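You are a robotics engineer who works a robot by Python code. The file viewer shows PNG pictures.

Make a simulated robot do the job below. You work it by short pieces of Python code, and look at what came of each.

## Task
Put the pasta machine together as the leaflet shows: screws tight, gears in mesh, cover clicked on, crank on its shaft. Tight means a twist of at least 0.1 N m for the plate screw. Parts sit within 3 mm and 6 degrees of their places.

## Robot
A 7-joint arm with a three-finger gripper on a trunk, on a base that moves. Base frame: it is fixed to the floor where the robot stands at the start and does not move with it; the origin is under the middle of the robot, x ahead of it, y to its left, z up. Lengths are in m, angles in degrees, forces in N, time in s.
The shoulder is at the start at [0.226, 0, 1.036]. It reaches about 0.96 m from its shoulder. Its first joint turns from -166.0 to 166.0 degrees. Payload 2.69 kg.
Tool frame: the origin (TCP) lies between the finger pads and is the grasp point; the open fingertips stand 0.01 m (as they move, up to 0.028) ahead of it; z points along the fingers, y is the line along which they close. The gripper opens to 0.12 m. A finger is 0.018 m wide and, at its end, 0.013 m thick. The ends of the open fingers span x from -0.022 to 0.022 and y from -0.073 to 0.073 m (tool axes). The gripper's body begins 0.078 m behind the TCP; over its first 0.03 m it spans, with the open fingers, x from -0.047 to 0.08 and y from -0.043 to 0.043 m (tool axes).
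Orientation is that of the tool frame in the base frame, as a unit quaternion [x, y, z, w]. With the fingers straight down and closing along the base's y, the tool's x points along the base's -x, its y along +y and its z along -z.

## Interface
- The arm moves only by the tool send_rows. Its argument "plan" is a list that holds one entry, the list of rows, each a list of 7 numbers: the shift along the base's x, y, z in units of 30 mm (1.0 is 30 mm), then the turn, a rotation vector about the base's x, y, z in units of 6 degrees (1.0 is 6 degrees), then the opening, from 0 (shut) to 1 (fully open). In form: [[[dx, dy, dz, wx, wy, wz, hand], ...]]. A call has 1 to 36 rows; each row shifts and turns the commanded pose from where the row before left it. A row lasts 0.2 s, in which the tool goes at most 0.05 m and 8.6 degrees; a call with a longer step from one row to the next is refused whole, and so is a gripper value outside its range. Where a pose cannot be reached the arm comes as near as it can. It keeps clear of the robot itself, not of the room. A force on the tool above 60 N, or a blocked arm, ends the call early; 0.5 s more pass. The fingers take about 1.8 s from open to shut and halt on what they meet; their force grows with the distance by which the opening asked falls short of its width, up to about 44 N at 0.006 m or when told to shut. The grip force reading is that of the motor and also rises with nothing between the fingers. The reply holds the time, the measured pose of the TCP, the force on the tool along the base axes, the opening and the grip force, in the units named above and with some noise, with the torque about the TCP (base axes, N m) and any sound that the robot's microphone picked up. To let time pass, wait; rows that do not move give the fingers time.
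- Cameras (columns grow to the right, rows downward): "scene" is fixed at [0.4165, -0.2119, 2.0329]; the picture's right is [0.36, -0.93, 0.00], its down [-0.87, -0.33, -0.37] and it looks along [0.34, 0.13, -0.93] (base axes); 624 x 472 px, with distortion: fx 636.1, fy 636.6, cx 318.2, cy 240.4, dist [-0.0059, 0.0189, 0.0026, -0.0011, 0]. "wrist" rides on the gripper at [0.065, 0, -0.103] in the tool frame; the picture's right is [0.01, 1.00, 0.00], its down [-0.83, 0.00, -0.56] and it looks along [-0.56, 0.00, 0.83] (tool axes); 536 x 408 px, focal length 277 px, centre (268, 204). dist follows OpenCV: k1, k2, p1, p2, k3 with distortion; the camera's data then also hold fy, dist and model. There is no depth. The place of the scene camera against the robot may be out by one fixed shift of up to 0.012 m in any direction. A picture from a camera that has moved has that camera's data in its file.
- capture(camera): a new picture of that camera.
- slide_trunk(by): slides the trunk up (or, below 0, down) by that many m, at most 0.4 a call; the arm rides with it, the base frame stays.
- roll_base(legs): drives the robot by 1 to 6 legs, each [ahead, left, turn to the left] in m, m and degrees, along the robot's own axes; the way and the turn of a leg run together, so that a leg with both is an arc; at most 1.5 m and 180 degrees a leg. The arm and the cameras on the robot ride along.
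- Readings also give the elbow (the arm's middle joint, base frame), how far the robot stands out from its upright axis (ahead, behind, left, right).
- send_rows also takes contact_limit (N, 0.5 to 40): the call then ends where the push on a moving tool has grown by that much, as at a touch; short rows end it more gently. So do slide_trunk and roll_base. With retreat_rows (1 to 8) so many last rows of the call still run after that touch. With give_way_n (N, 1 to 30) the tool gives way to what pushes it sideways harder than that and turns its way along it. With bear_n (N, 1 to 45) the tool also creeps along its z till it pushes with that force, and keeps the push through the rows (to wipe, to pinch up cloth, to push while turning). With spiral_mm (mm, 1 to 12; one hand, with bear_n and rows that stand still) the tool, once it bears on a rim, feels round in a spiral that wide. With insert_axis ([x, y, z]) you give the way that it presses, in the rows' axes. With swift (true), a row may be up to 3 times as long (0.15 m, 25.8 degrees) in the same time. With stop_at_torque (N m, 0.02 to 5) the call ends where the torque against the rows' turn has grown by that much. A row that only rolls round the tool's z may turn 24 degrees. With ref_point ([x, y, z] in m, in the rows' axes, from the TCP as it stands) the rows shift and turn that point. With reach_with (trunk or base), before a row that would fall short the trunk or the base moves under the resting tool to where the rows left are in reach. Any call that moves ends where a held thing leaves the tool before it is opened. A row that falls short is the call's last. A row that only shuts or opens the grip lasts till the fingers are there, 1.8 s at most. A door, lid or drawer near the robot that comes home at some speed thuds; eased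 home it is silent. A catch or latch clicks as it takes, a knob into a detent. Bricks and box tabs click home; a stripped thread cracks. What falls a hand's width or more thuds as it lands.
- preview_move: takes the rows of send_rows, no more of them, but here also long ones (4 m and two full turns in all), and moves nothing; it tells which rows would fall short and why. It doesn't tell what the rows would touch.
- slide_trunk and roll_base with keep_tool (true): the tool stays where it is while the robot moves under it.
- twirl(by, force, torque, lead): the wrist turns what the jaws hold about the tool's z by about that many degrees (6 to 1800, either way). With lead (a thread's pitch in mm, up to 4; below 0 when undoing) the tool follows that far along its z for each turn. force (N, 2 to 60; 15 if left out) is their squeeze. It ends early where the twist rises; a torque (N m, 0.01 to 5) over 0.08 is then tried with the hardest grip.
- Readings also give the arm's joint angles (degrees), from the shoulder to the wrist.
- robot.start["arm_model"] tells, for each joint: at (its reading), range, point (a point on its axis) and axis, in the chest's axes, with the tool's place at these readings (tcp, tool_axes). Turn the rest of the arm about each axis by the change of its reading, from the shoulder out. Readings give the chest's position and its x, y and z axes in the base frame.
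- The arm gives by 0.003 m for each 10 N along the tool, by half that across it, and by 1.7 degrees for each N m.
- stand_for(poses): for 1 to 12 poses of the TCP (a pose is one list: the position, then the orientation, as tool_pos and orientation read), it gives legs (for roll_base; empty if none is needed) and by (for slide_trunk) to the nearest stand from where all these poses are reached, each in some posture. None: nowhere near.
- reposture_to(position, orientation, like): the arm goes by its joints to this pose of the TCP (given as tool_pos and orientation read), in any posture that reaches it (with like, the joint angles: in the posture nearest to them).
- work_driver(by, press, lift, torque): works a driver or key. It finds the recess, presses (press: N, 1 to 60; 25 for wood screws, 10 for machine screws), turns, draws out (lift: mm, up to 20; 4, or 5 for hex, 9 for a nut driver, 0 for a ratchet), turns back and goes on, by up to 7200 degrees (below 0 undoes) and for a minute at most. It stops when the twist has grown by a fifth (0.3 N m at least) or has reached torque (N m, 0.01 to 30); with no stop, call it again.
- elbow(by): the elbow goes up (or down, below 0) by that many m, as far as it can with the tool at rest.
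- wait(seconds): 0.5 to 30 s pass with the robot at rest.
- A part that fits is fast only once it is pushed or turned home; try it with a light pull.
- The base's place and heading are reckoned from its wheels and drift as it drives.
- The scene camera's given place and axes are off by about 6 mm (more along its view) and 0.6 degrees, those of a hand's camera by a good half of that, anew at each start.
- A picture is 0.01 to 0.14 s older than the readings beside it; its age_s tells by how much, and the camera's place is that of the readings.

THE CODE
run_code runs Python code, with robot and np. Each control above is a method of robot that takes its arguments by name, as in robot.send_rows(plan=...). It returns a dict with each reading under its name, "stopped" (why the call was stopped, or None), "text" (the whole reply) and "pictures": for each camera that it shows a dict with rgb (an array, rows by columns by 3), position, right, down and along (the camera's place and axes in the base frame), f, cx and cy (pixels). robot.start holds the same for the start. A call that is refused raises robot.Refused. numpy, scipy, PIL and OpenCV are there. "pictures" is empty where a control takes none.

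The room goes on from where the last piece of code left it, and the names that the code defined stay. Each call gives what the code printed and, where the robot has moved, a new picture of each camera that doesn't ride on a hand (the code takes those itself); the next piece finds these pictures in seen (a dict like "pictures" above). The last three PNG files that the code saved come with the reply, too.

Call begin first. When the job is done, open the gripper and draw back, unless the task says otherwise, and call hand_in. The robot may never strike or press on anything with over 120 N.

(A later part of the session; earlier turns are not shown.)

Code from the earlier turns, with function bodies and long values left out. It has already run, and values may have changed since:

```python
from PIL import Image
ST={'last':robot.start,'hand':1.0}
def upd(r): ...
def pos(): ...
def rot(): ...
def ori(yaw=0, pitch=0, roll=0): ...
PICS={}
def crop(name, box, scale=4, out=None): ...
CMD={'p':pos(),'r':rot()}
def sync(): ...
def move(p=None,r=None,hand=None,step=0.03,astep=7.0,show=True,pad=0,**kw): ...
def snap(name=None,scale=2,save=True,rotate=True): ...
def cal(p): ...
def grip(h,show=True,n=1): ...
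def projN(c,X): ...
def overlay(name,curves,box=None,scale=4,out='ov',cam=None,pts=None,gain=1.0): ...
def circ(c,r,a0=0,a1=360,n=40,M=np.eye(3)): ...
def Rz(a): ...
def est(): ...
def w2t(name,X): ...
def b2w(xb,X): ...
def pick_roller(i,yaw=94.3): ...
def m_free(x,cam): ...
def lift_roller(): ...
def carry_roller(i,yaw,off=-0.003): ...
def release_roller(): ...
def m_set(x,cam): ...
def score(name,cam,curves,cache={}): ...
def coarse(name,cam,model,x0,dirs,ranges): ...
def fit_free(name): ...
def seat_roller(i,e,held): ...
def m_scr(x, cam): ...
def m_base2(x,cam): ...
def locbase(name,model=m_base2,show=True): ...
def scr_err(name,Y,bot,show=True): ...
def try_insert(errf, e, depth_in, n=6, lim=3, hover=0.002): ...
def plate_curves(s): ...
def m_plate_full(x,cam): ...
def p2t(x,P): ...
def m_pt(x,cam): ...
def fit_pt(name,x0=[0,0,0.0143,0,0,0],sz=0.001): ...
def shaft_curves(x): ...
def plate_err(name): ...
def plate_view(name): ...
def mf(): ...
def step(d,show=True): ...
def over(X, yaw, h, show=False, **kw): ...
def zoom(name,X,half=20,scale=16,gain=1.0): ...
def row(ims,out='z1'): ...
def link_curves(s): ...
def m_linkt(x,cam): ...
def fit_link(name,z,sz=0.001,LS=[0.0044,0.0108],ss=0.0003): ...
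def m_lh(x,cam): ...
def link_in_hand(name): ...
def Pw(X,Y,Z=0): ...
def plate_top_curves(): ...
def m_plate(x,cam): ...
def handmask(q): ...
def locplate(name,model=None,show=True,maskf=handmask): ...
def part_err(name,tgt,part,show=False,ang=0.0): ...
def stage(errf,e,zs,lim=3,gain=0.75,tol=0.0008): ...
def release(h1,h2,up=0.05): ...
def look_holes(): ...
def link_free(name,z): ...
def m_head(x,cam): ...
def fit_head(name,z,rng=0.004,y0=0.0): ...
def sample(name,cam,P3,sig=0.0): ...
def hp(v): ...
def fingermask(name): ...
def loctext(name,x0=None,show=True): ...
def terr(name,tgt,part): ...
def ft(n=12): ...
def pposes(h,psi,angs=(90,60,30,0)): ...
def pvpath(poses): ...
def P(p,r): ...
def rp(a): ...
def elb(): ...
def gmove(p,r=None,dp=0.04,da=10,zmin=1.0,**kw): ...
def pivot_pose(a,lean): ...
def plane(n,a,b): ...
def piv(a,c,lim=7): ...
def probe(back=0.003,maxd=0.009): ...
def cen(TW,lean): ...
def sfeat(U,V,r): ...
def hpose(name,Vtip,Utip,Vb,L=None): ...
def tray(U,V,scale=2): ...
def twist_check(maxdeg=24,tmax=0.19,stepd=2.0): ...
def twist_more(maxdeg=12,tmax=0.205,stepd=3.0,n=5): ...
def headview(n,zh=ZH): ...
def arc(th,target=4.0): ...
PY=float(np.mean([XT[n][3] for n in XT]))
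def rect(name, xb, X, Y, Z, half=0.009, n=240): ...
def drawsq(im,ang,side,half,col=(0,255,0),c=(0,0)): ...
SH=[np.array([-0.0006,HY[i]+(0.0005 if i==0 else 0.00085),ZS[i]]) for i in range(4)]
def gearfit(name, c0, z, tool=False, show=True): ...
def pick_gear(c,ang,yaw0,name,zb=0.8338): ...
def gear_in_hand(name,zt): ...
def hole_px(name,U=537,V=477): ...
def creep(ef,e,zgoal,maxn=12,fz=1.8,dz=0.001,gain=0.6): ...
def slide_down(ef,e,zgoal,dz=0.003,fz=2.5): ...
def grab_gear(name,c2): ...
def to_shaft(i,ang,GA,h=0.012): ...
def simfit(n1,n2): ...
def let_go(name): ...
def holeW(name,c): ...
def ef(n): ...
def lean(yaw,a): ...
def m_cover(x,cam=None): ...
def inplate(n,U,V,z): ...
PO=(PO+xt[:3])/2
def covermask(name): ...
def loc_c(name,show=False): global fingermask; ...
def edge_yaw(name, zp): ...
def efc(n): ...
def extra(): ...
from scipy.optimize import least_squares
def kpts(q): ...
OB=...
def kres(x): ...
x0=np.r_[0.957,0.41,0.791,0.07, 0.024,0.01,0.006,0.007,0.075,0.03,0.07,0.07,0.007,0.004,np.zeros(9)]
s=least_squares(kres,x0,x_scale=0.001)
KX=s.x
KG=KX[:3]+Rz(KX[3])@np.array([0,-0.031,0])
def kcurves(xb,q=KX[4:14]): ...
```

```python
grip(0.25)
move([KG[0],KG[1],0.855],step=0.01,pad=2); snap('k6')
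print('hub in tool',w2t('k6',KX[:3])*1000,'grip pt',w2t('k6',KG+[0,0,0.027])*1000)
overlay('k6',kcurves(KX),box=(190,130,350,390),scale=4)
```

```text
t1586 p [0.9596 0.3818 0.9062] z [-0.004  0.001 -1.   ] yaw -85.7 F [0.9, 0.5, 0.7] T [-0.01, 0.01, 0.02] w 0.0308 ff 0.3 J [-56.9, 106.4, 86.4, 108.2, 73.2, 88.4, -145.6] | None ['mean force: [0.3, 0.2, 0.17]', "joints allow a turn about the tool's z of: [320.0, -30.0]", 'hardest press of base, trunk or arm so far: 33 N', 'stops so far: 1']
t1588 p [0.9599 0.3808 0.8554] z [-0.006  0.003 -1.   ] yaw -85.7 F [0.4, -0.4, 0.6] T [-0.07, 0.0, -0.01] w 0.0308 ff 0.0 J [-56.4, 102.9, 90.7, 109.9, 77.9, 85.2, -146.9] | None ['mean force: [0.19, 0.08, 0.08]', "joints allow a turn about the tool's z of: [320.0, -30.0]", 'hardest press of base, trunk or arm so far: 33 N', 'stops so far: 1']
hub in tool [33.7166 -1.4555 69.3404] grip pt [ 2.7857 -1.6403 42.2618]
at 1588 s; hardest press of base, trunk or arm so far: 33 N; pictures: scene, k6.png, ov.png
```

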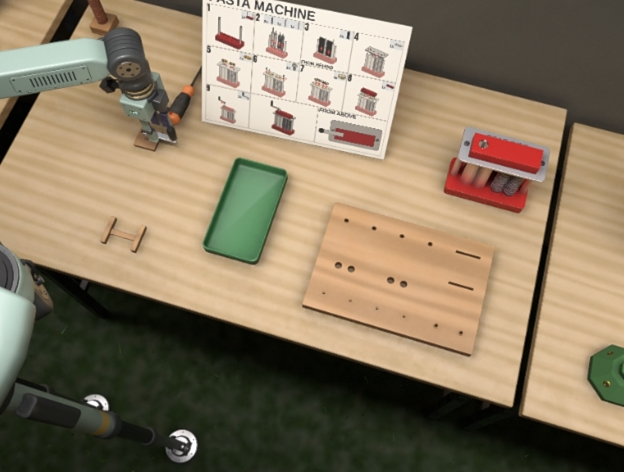

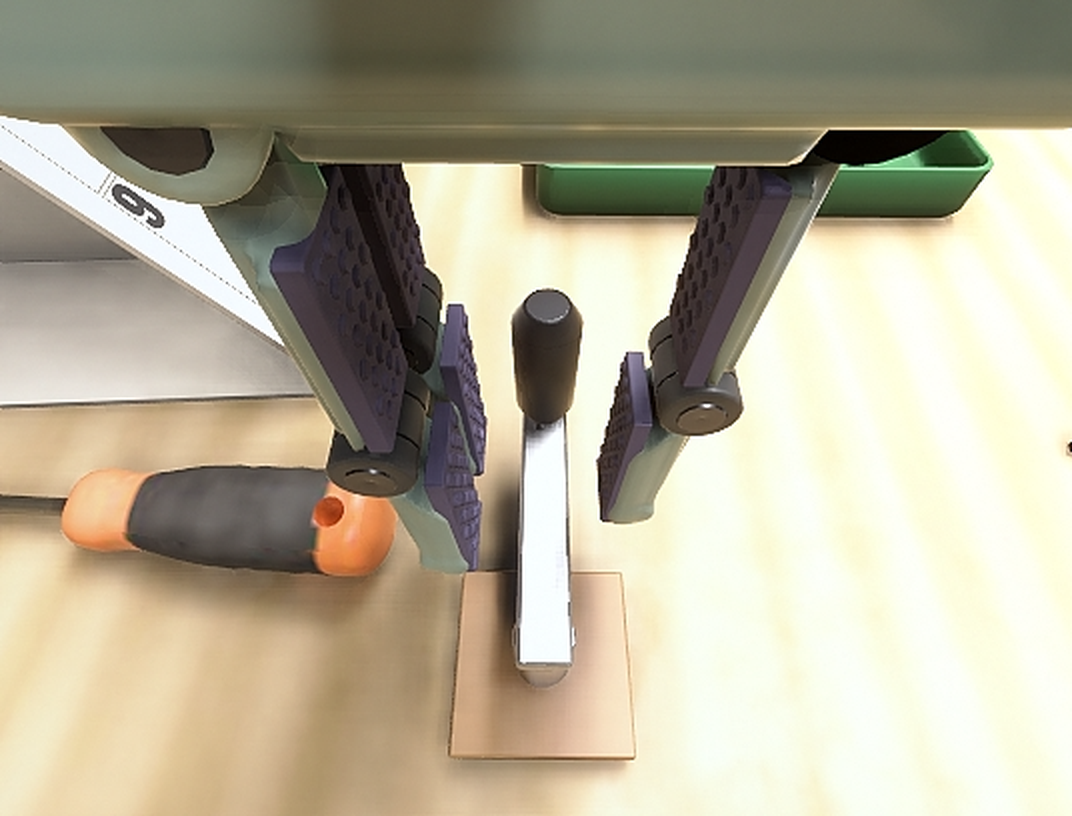

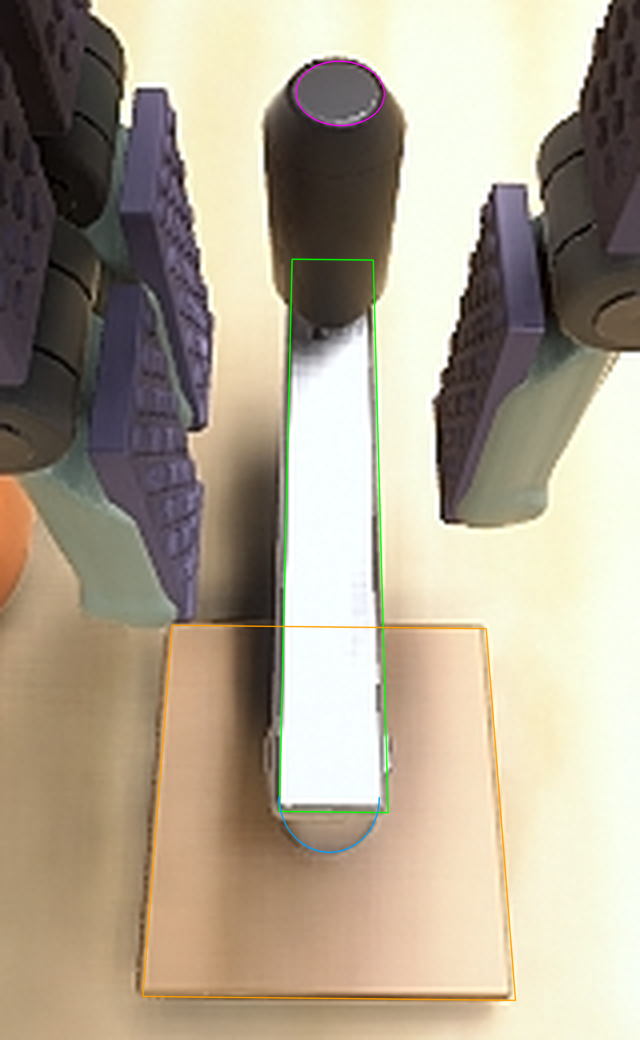

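```python
Rt=rot().as_matrix()
move(CMD['p']+Rt@np.array([0.002,-0.0014,0]),pad=2,show=False)
r=move(CMD['p']+[0,0,-0.023],step=0.005,contact_limit=3,pad=2); snap('k7')
print('hub in tool',w2t('k7',KX[:3])*1000,'grip pt',w2t('k7',KG+[0,0,0.027])*1000)
overlay('k7',kcurves(KX),box=(190,90,350,390),scale=4)
```

```text
t1590 p [0.9584 0.3839 0.8334] z [-0.006  0.003 -1.   ] yaw -85.7 F [-0.4, -0.3, 0.7] T [0.0, 0.02, -0.01] w 0.0308 ff 0.1 J [-56.8, 101.4, 93.1, 110.7, 80.1, 83.4, -147.1] | None ['mean force: [-0.08, 0.16, -0.33]', "joints allow a turn about the tool's z of: [320.0, -30.0]", 'hardest press of base, trunk or arm so far: 33 N', 'stops so far: 1']
hub in tool [30.511   0.8053 46.8401] grip pt [-0.435   0.6141 19.7788]
at 1591 s; hardest press of base, trunk or arm so far: 33 N; pictures: scene, k7.png, ov.png
```

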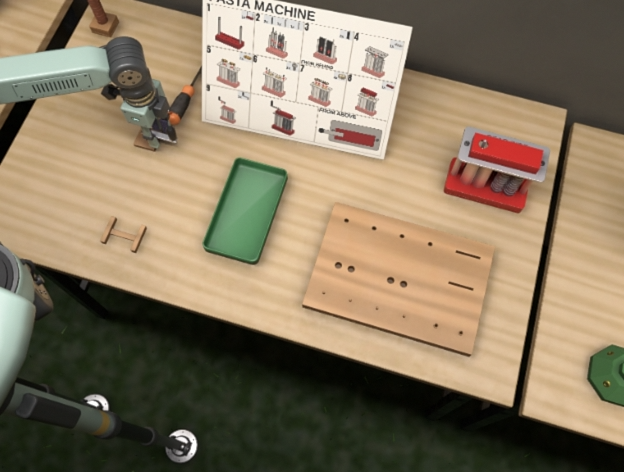

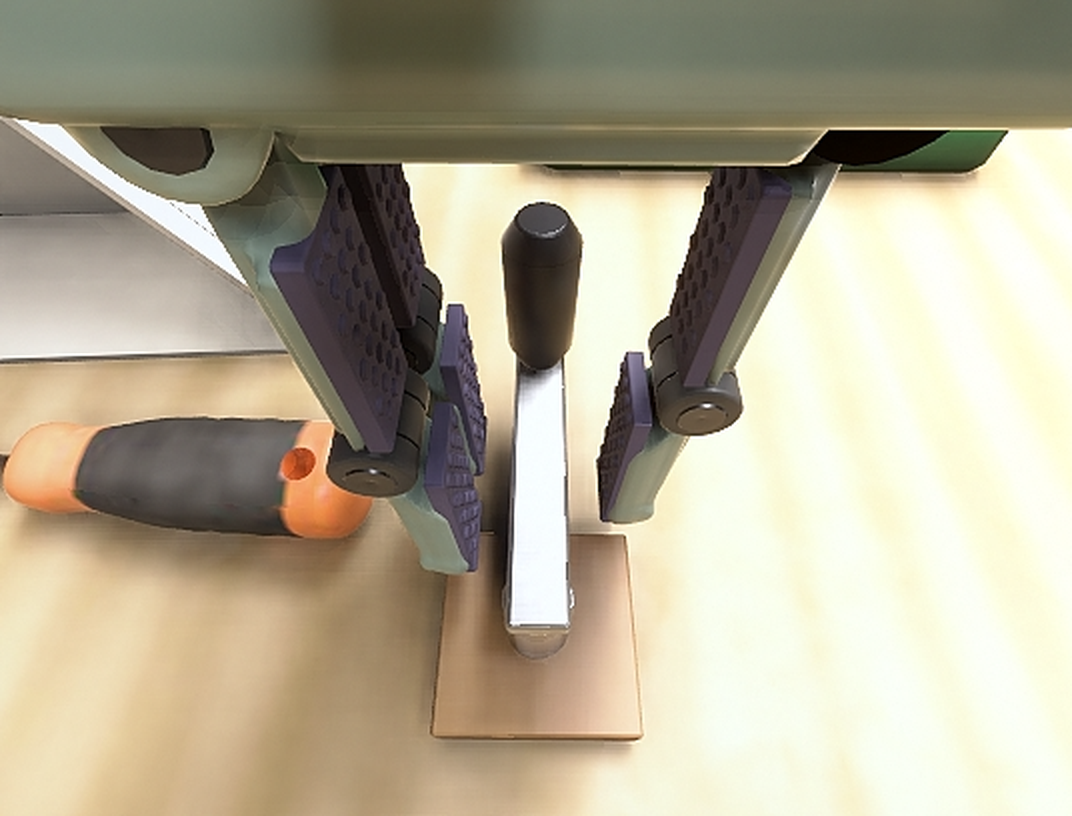

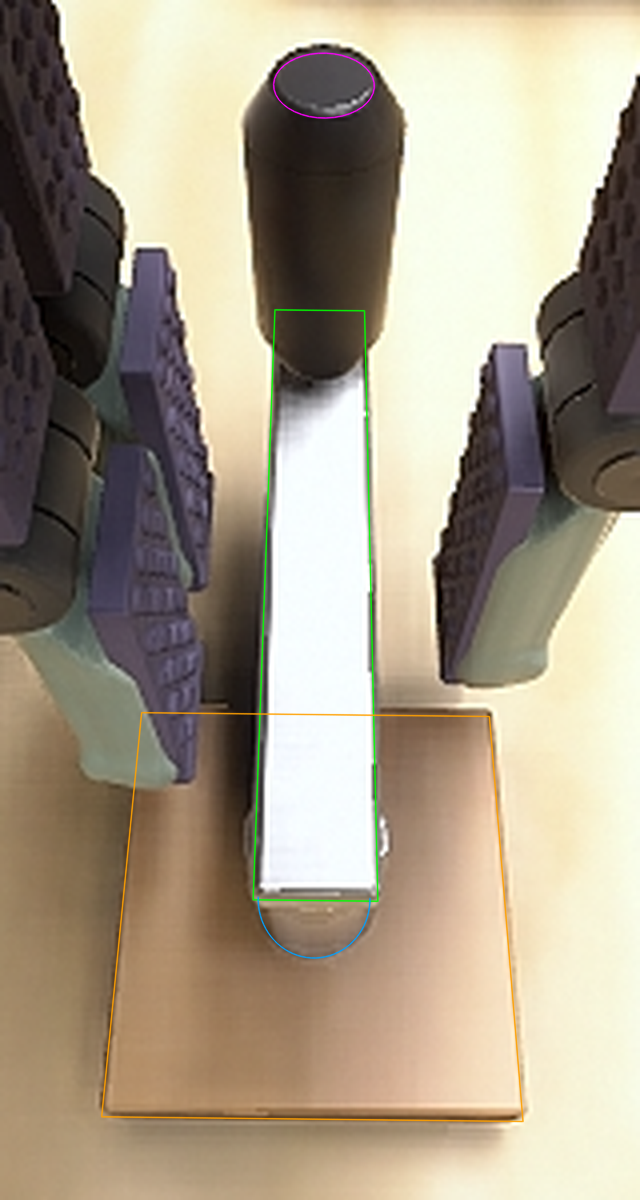

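```python
move(CMD['p']+Rt@np.array([0,0.0003,0]),pad=2,show=False)
grip(0.15); snap('k8',save=False); grip(0.0,n=2); print(ft(2)); snap('k9')
print('hub in tool',w2t('k9',KX[:3])*1000)
overlay('k9',kcurves(KX),box=(190,90,350,390),scale=4)
```

```text
t1592 p [0.9593 0.3825 0.832 ] z [-0.006  0.003 -1.   ] yaw -85.7 F [-0.1, 0.2, 0.2] T [0.01, 0.0, 0.01] w 0.0184 ff 0.5 J [-56.6, 101.4, 93.2, 110.6, 80.2, 83.3, -147.2] | None ['mean force: [0.17, 0.22, 0.16]', "joints allow a turn about the tool's z of: [320.0, -30.0]", 'hardest press of base, trunk or arm so far: 33 N', 'stops so far: 1']
t1593 p [0.9593 0.3825 0.8319] z [-0.006  0.003 -1.   ] yaw -85.7 F [0.8, -0.1, -0.5] T [0.0, 0.0, -0.01] w 0.0141 ff 43.9 J [-56.6, 101.3, 93.2, 110.6, 80.3, 83.3, -147.2] | None ['mean force: [0.25, 0.12, 0.02]', "joints allow a turn about the tool's z of: [320.0, -30.0]", 'hardest press of base, trunk or arm so far: 33 N', 'stops so far: 1']
(array([ 0.03 , -0.145, -0.015]), array([-0.01, -0.02, -0.03]), array([0.0071, 0.    , 0.0071]))
hub in tool [31.67    0.0993 45.7352]
at 1594 s; hardest press of base, trunk or arm so far: 33 N; pictures: scene, k9.png, ov.png
```

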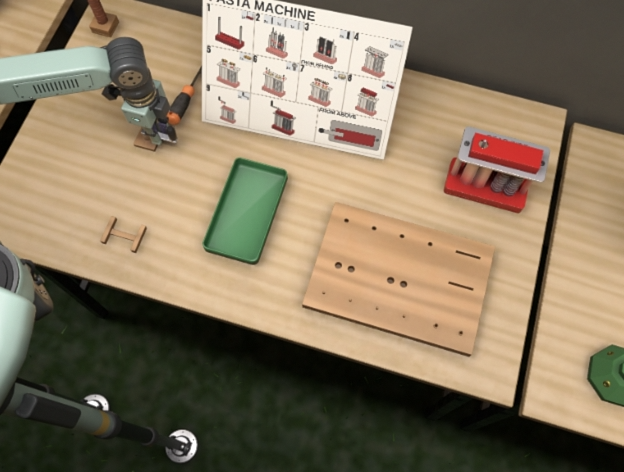

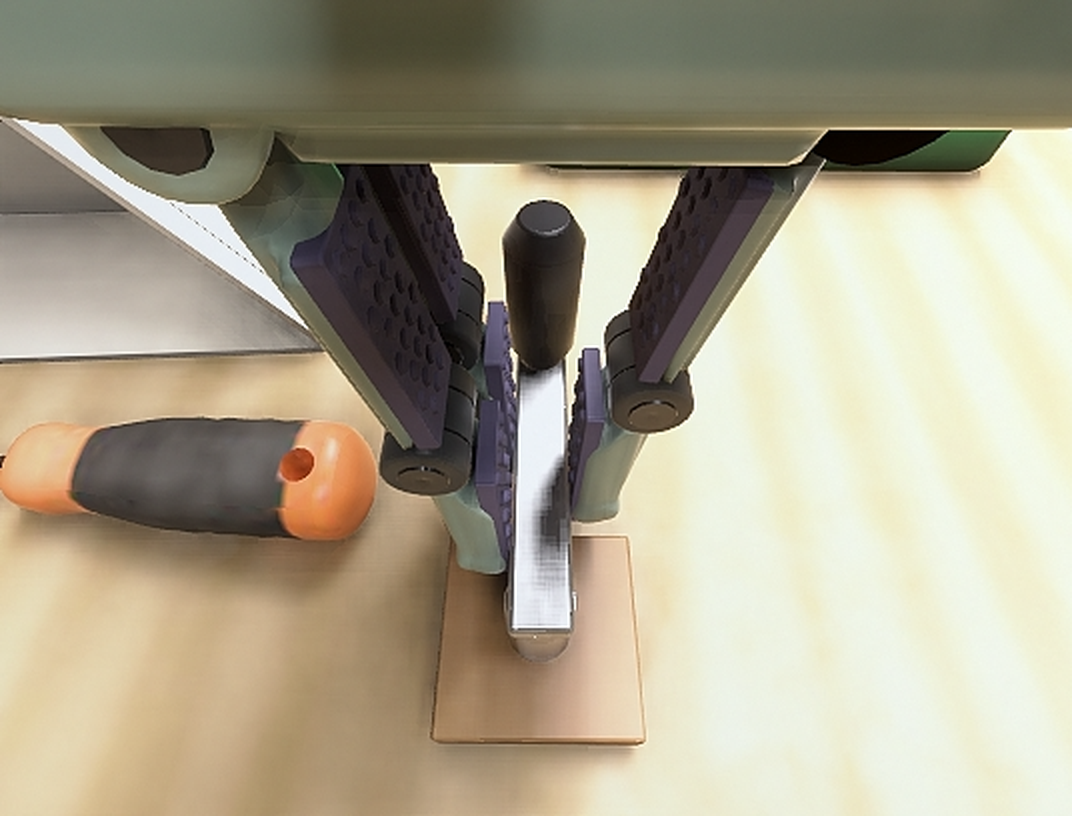

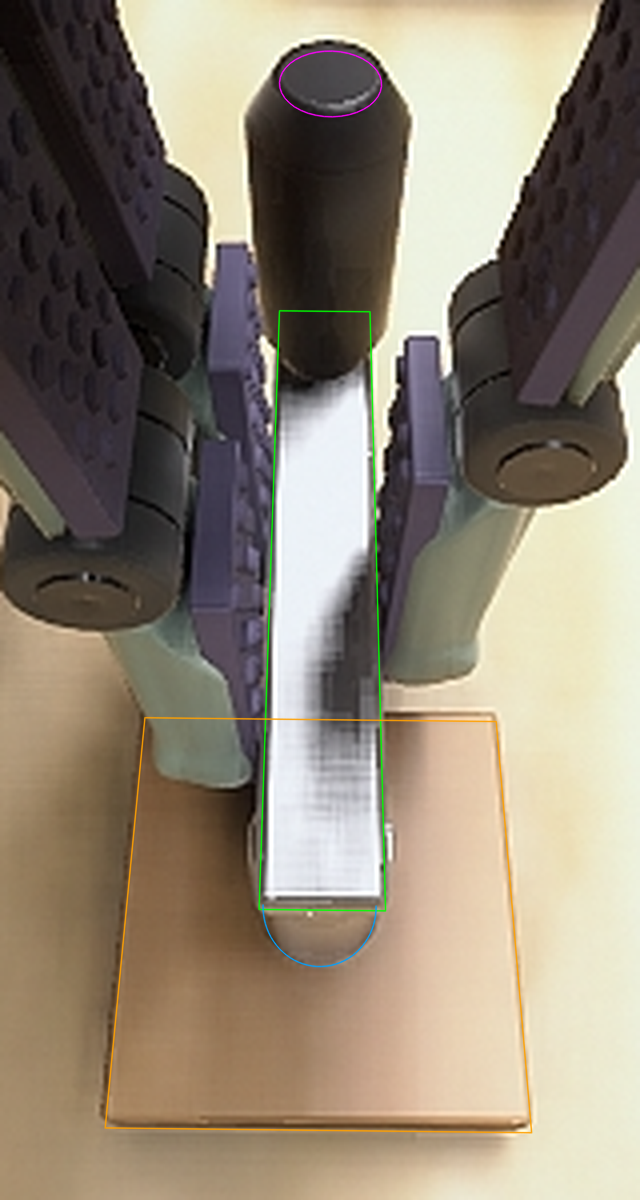

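```python
for dz in [0.002,0.003,0.005,0.005]:
    f=step([0,0,dz])
    if np.linalg.norm(f)>4: break
snap('k10')
```

```text
p [0.9593 0.3835 0.8325] F [ 0.38 -1.94 -0.39] T [-0.11, -0.02, 0.02] 
p [0.9579 0.383  0.8381] F [ 0.01 -0.92 -0.85] T [-0.02, 0.01, -0.01] 
p [0.9592 0.3828 0.8438] F [ 0.56 -1.79 -0.26] T [-0.05, -0.05, -0.03] 
p [0.9593 0.3822 0.8476] F [-0.11 -1.28  0.01] T [-0.02, 0.0, 0.02]
at 1598 s; hardest press of base, trunk or arm so far: 33 N; pictures: scene, k10.png
```

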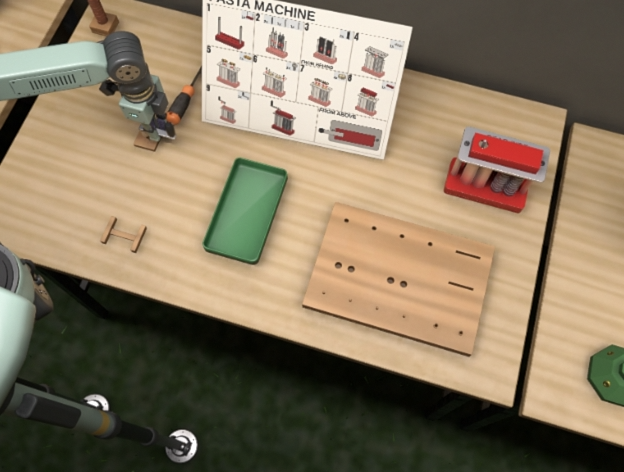

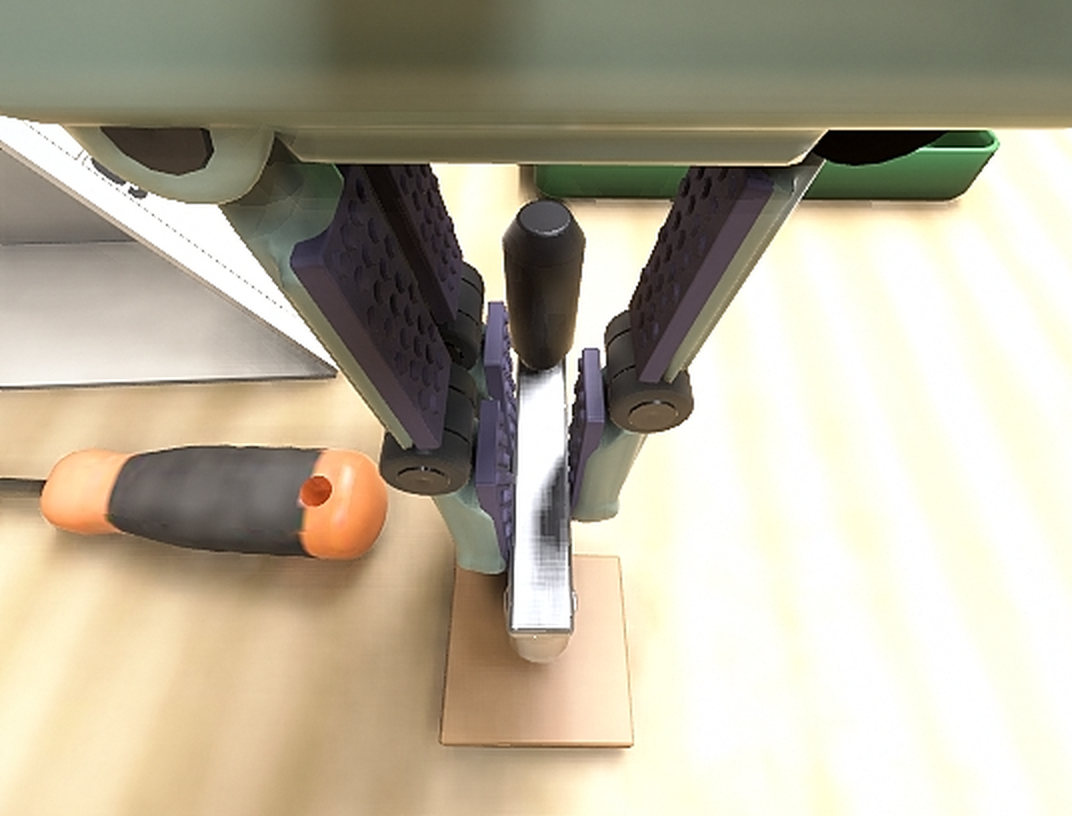

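```python
for dz in [0.004,0.005,0.006]:
    f=step([0,-0.0002,dz])
    if np.linalg.norm(f)>4: break
move(CMD['p']+[0,0,0.02],step=0.01,pad=2,show=False)
move(CMD['p']+[0,0.03,0.0],step=0.01,pad=2); snap('k11'); FK0=ft(4); print(FK0)
```

```text
p [0.9586 0.384  0.8531] F [ 0.17 -0.79 -0.35] T [-0.04, -0.02, 0.0] 
p [0.9591 0.3825 0.8567] F [ 0.04  0.15 -0.56] T [0.02, 0.0, 0.03] 
p [0.9592 0.3833 0.8629] F [-0.17 -0.06 -0.5 ] T [0.02, 0.02, -0.05] 
t1603 p [0.9592 0.4124 0.8814] z [-0.006  0.003 -1.   ] yaw -85.5 F [-0.2, 0.4, 0.5] T [0.04, -0.02, 0.01] w 0.0137 ff 44.0 J [-60.3, 104.8, 88.3, 108.8, 75.3, 87.0, -142.3] | None ['mean force: [0.01, 0.58, -0.63]', "joints allow a turn about the tool's z of: [310.0, -30.0]", 'hardest press of base, trunk or arm so far: 33 N', 'stops so far: 1']
(array([ 0.1125,  0.1975, -0.4075]), array([ 0.02 , -0.015,  0.   ]), array([0.0106, 0.016 , 0.0035]))
at 1605 s; hardest press of base, trunk or arm so far: 33 N; pictures: scene, k11.png
```

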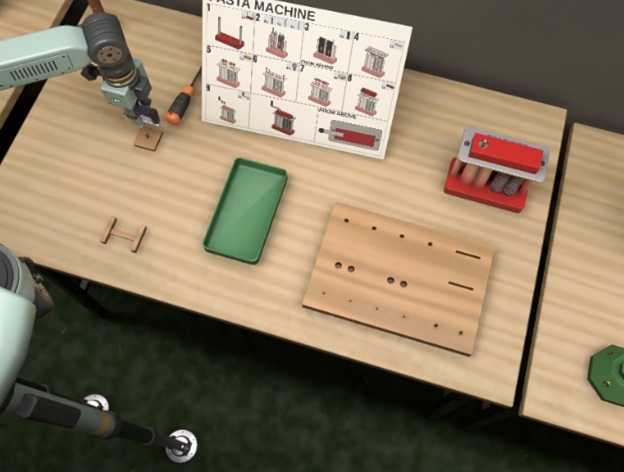

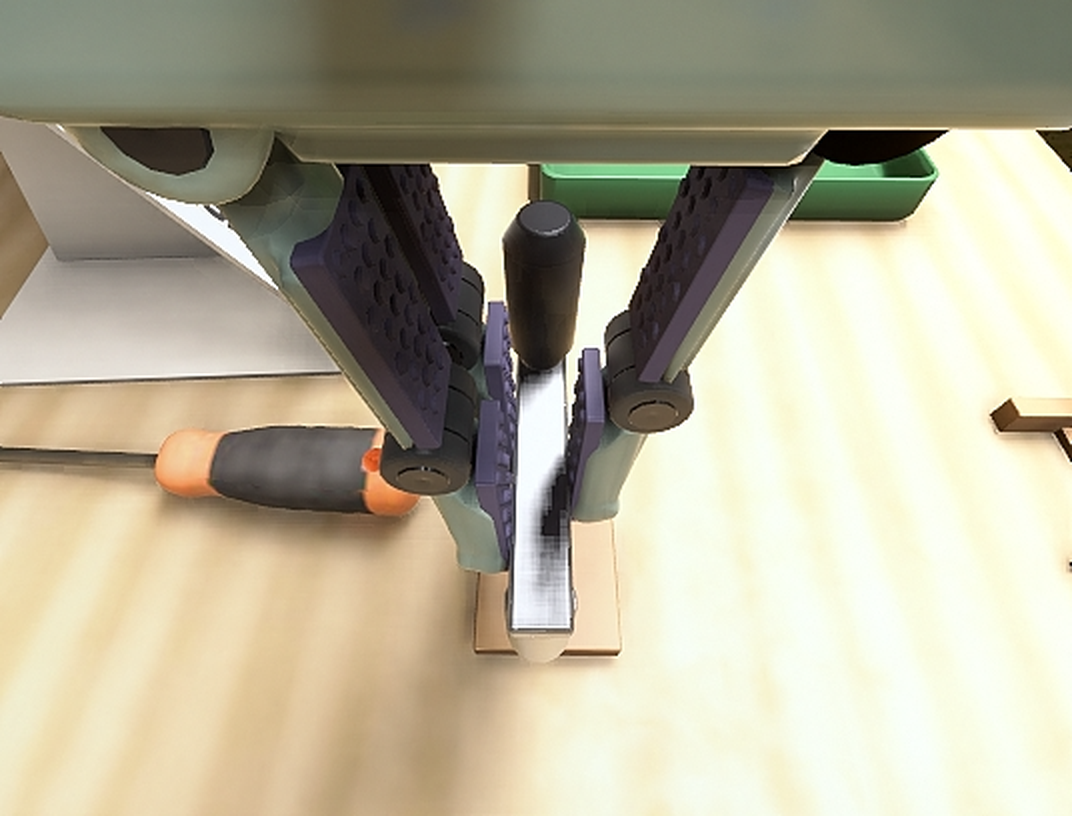

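```python
move([0.938,0.40,0.875],step=0.01,pad=2); snap('k12')
a=rect('k12',KX,0,0,0.018,half=0.028,n=560); b=rect('k12',KX,0,0,0.0,half=0.028,n=560)
Image.fromarray(np.hstack([a,b])).save('r.png')
```

```text
t1606 p [0.9383 0.399  0.8769] z [-0.003  0.003 -1.   ] yaw -85.5 F [-0.3, 0.3, -0.5] T [0.02, 0.03, 0.0] w 0.0137 ff 43.6 J [-61.2, 105.0, 88.1, 113.6, 75.3, 85.9, -146.2] | None ['mean force: [-0.2, 0.27, -0.64]', "joints allow a turn about the tool's z of: [320.0, -30.0]", 'hardest press of base, trunk or arm so far: 33 N', 'stops so far: 1']
at 1606 s; hardest press of base, trunk or arm so far: 33 N; pictures: scene, k12.png, r.png
```

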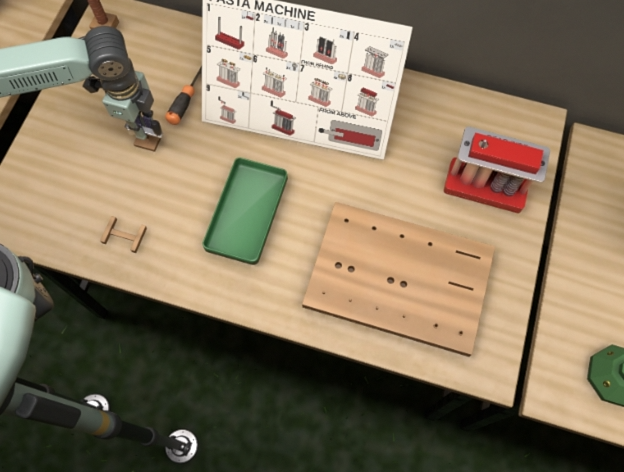

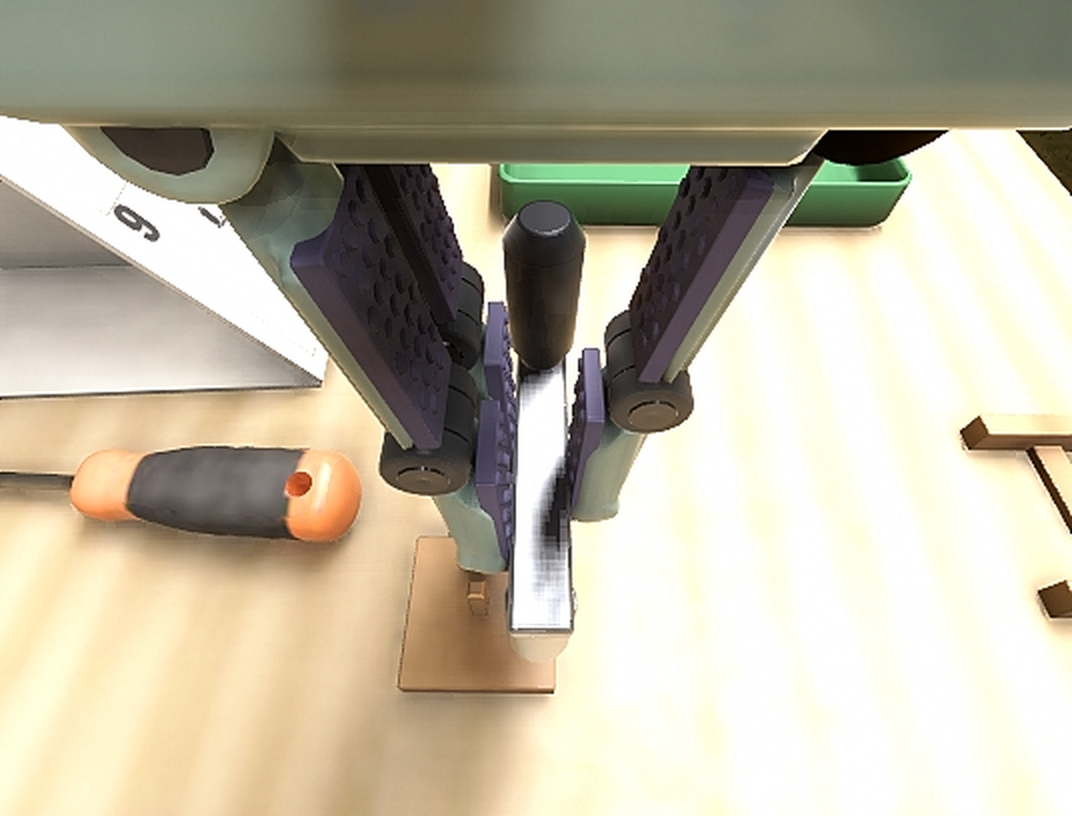

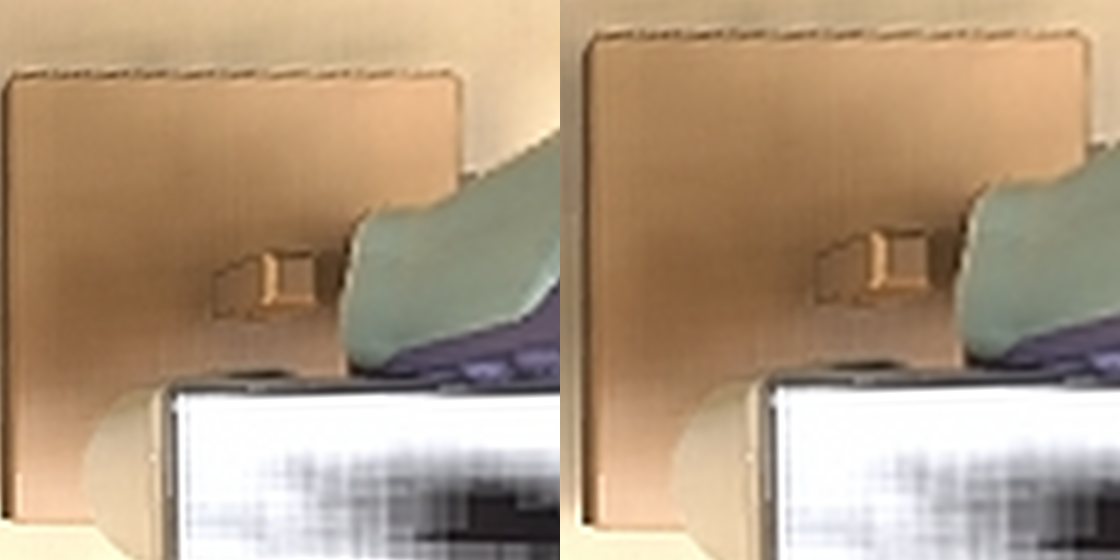

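```python
HUB=w2t('k9',KX[:3]); print(HUB)
gmove([0.93,0.37,1.10],ori(274.26,0))
gmove([0.93,0.36,1.10],ori(184.26,0),da=20)
gmove([0.93,0.36,1.10],ori(94.26,0),da=20)
snap('k13')
```

```text
[0.0317 0.0001 0.0457]
t1611 p [0.93   0.3681 1.1029] z [-0.006  0.003 -1.   ] yaw -85.7 F [-0.4, -0.8, -0.1] T [-0.04, -0.01, -0.01] w 0.0137 ff 43.6 J [-57.5, 120.5, 69.1, 97.1, 55.9, 104.3, -143.7] | None ["joints allow a turn about the tool's z of: [320.0, -30.0]", 'hardest press of base, trunk or arm so far: 33 N', 'stops so far: 1']
elbow [0.6814 0.6099 1.2297]
t1616 p [0.931  0.3578 1.1002] z [-0.002 -0.    -1.   ] yaw -175.8 F [-0.4, 0.1, -0.6] T [-0.02, 0.0, 0.03] w 0.0137 ff 43.9 J [-51.9, 111.9, 63.0, 96.9, 62.8, 112.0, -59.5] | None ["joints allow a turn about the tool's z of: [230.0, -120.0]", 'hardest press of base, trunk or arm so far: 33 N', 'stops so far: 1']
elbow [0.7164 0.6086 1.1859]
t1621 p [0.9294 0.3575 1.1024] z [ 0.003  0.    -1.   ] yaw 94.3 F [-0.4, -0.1, -0.4] T [0.01, -0.05, 0.02] w 0.0137 ff 44.0 J [-52.0, 112.2, 63.0, 97.1, 62.7, 111.8, 30.3] | None ["joints allow a turn about the tool's z of: [140.0, -210.0]", 'hardest press of base, trunk or arm so far: 33 N', 'stops so far: 1']
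elbow [0.7183 0.6119 1.1881]
at 1621 s; hardest press of base, trunk or arm so far: 33 N; pictures: scene, k13.png
```

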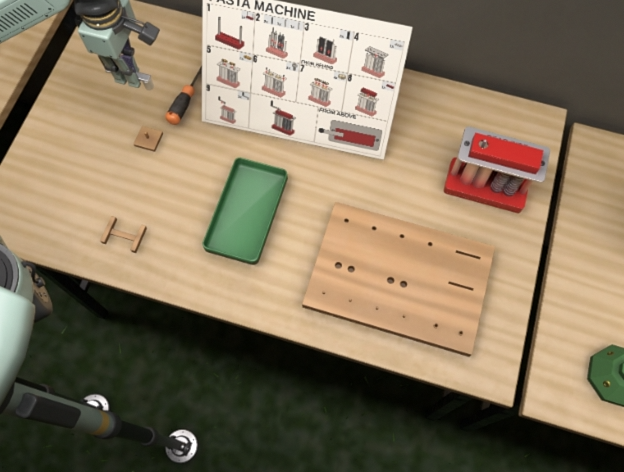

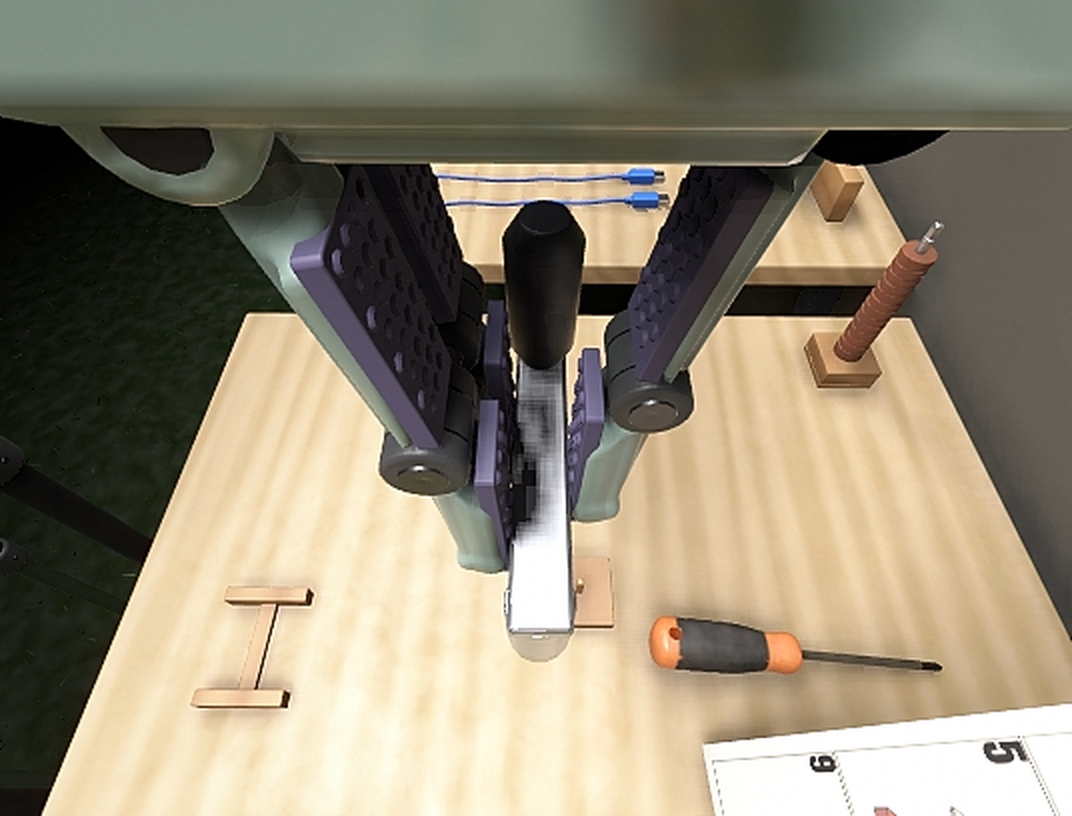

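```python
assert abs(ST['last']['grip_width']-0.0137)<0.001 and pos()[2]>1.09
r=upd(robot.roll_base(legs=[[0,-0.63,0]])); sync(); print(r['text'])
bx=r['robot x, y, heading']
r=upd(robot.roll_base(legs=[[0.33-bx[0],0,0]])); sync(); print(r['text'])
snap('k14')
```

```text
time_s: 1626.4
tool_pos: [0.9289, -0.2937, 1.1019]
orientation: [0.732, -0.682, 0.0, -0.001]
force: [-0.5, -0.1, -0.7]
torque: [0.01, 0.03, 0.01]
grip_width: 0.0137
finger_force: 44.1
joint angles: [-52.0, 112.1, 62.9, 97.1, 62.7, 111.8, 30.1]
elbow: [0.7154, -0.0353, 1.1882]
trunk travel left (down, up): [-0.615, -0.002]
robot x, y, heading: [0.2685, -0.2753, 0.1]
stands out: [0.713, 0.306, 0.306, 0.306]
chest position: [0.3921, -0.2762, 1.0377]
chest axes: [[1.0, -0.0013, -0.0001], [0.0013, 1.0, 0.0008], [0.0001, -0.0008, 1.0]]
hardest press of base, trunk or arm so far: 33 N
stops so far: 1
time_s: 1627.6
tool_pos: [0.9914, -0.2937, 1.1016]
orientation: [0.731, -0.682, 0.0, -0.001]
force: [0.4, 0.2, -1.3]
torque: [0.03, 0.02, 0.05]
grip_width: 0.0137
finger_force: 43.6
joint angles: [-52.0, 112.1, 62.9, 97.1, 62.7, 111.8, 30.1]
elbow: [0.7835, -0.0405, 1.1884]
trunk travel left (down, up): [-0.615, -0.002]
robot x, y, heading: [0.3278, -0.2745, -0.3]
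stands out: [0.714, 0.306, 0.306, 0.306]
chest position: [0.4542, -0.2771, 1.0387]
chest axes: [[1.0, -0.0037, -0.0006], [0.0037, 1.0, 0.0], [0.0006, 0.0, 1.0]]
hardest press of base, trunk or arm so far: 33 N
stops so far: 1
at 1628 s; hardest press of base, trunk or arm so far: 33 N; pictures: scene, k14.png
```

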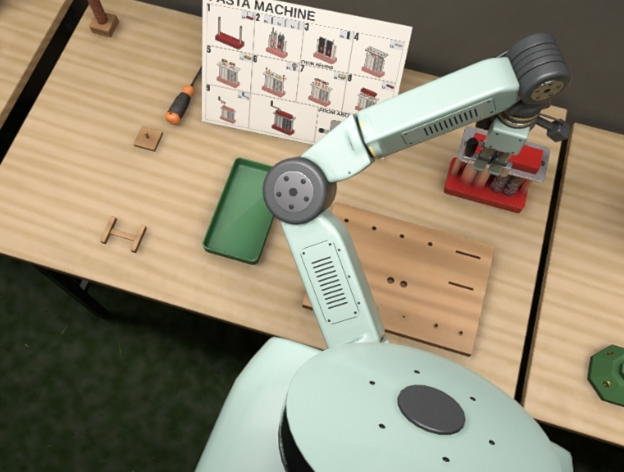

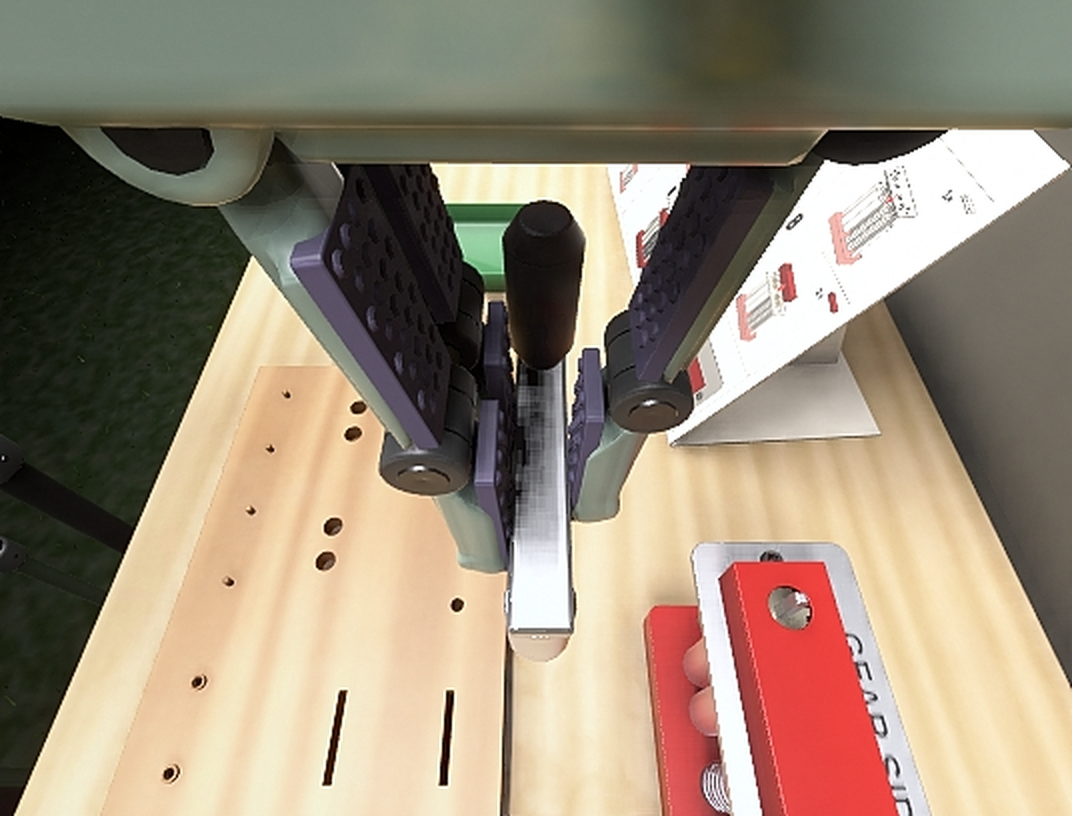

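```python
gmove([1.103,-0.235,1.06],ori(94.26,0)); move(pad=2,show=False); snap('k15')
def ccurves(xb):
    W=lambda A:np.array(A)@Rz(xb[3]).T+xb[:3]
    return [W([[-0.021,-0.0675,0.024],[0.021,-0.0675,0.024],[0.021,0.0675,0.024],[-0.021,0.0675,0.024],[-0.021,-0.0675,0.024]]),W(circ([0,0.047,0.024],0.00925)),
            W(SH[0]+np.array([[1,1,0],[1,-1,0],[-1,-1,0],[-1,1,0],[1,1,0]])*0.0026)]
overlay('k15',ccurves(np.r_[PO,PY,0,0]),box=(190,250,370,408),scale=5)
```

```text
t1631 p [ 1.1018 -0.2338  1.0625] z [-0.001  0.001 -1.   ] yaw 94.2 F [0.0, -0.2, -1.3] T [0.0, -0.01, -0.03] w 0.0137 ff 43.5 J [-46.2, 110.6, 74.9, 76.9, 72.3, 108.6, 49.3] | None ["joints allow a turn about the tool's z of: [120.0, -220.0]", 'hardest press of base, trunk or arm so far: 33 N', 'stops so far: 1']
elbow [ 0.8123 -0.0624  1.172 ]
at 1632 s; hardest press of base, trunk or arm so far: 33 N; pictures: scene, k15.png, ov.png
```

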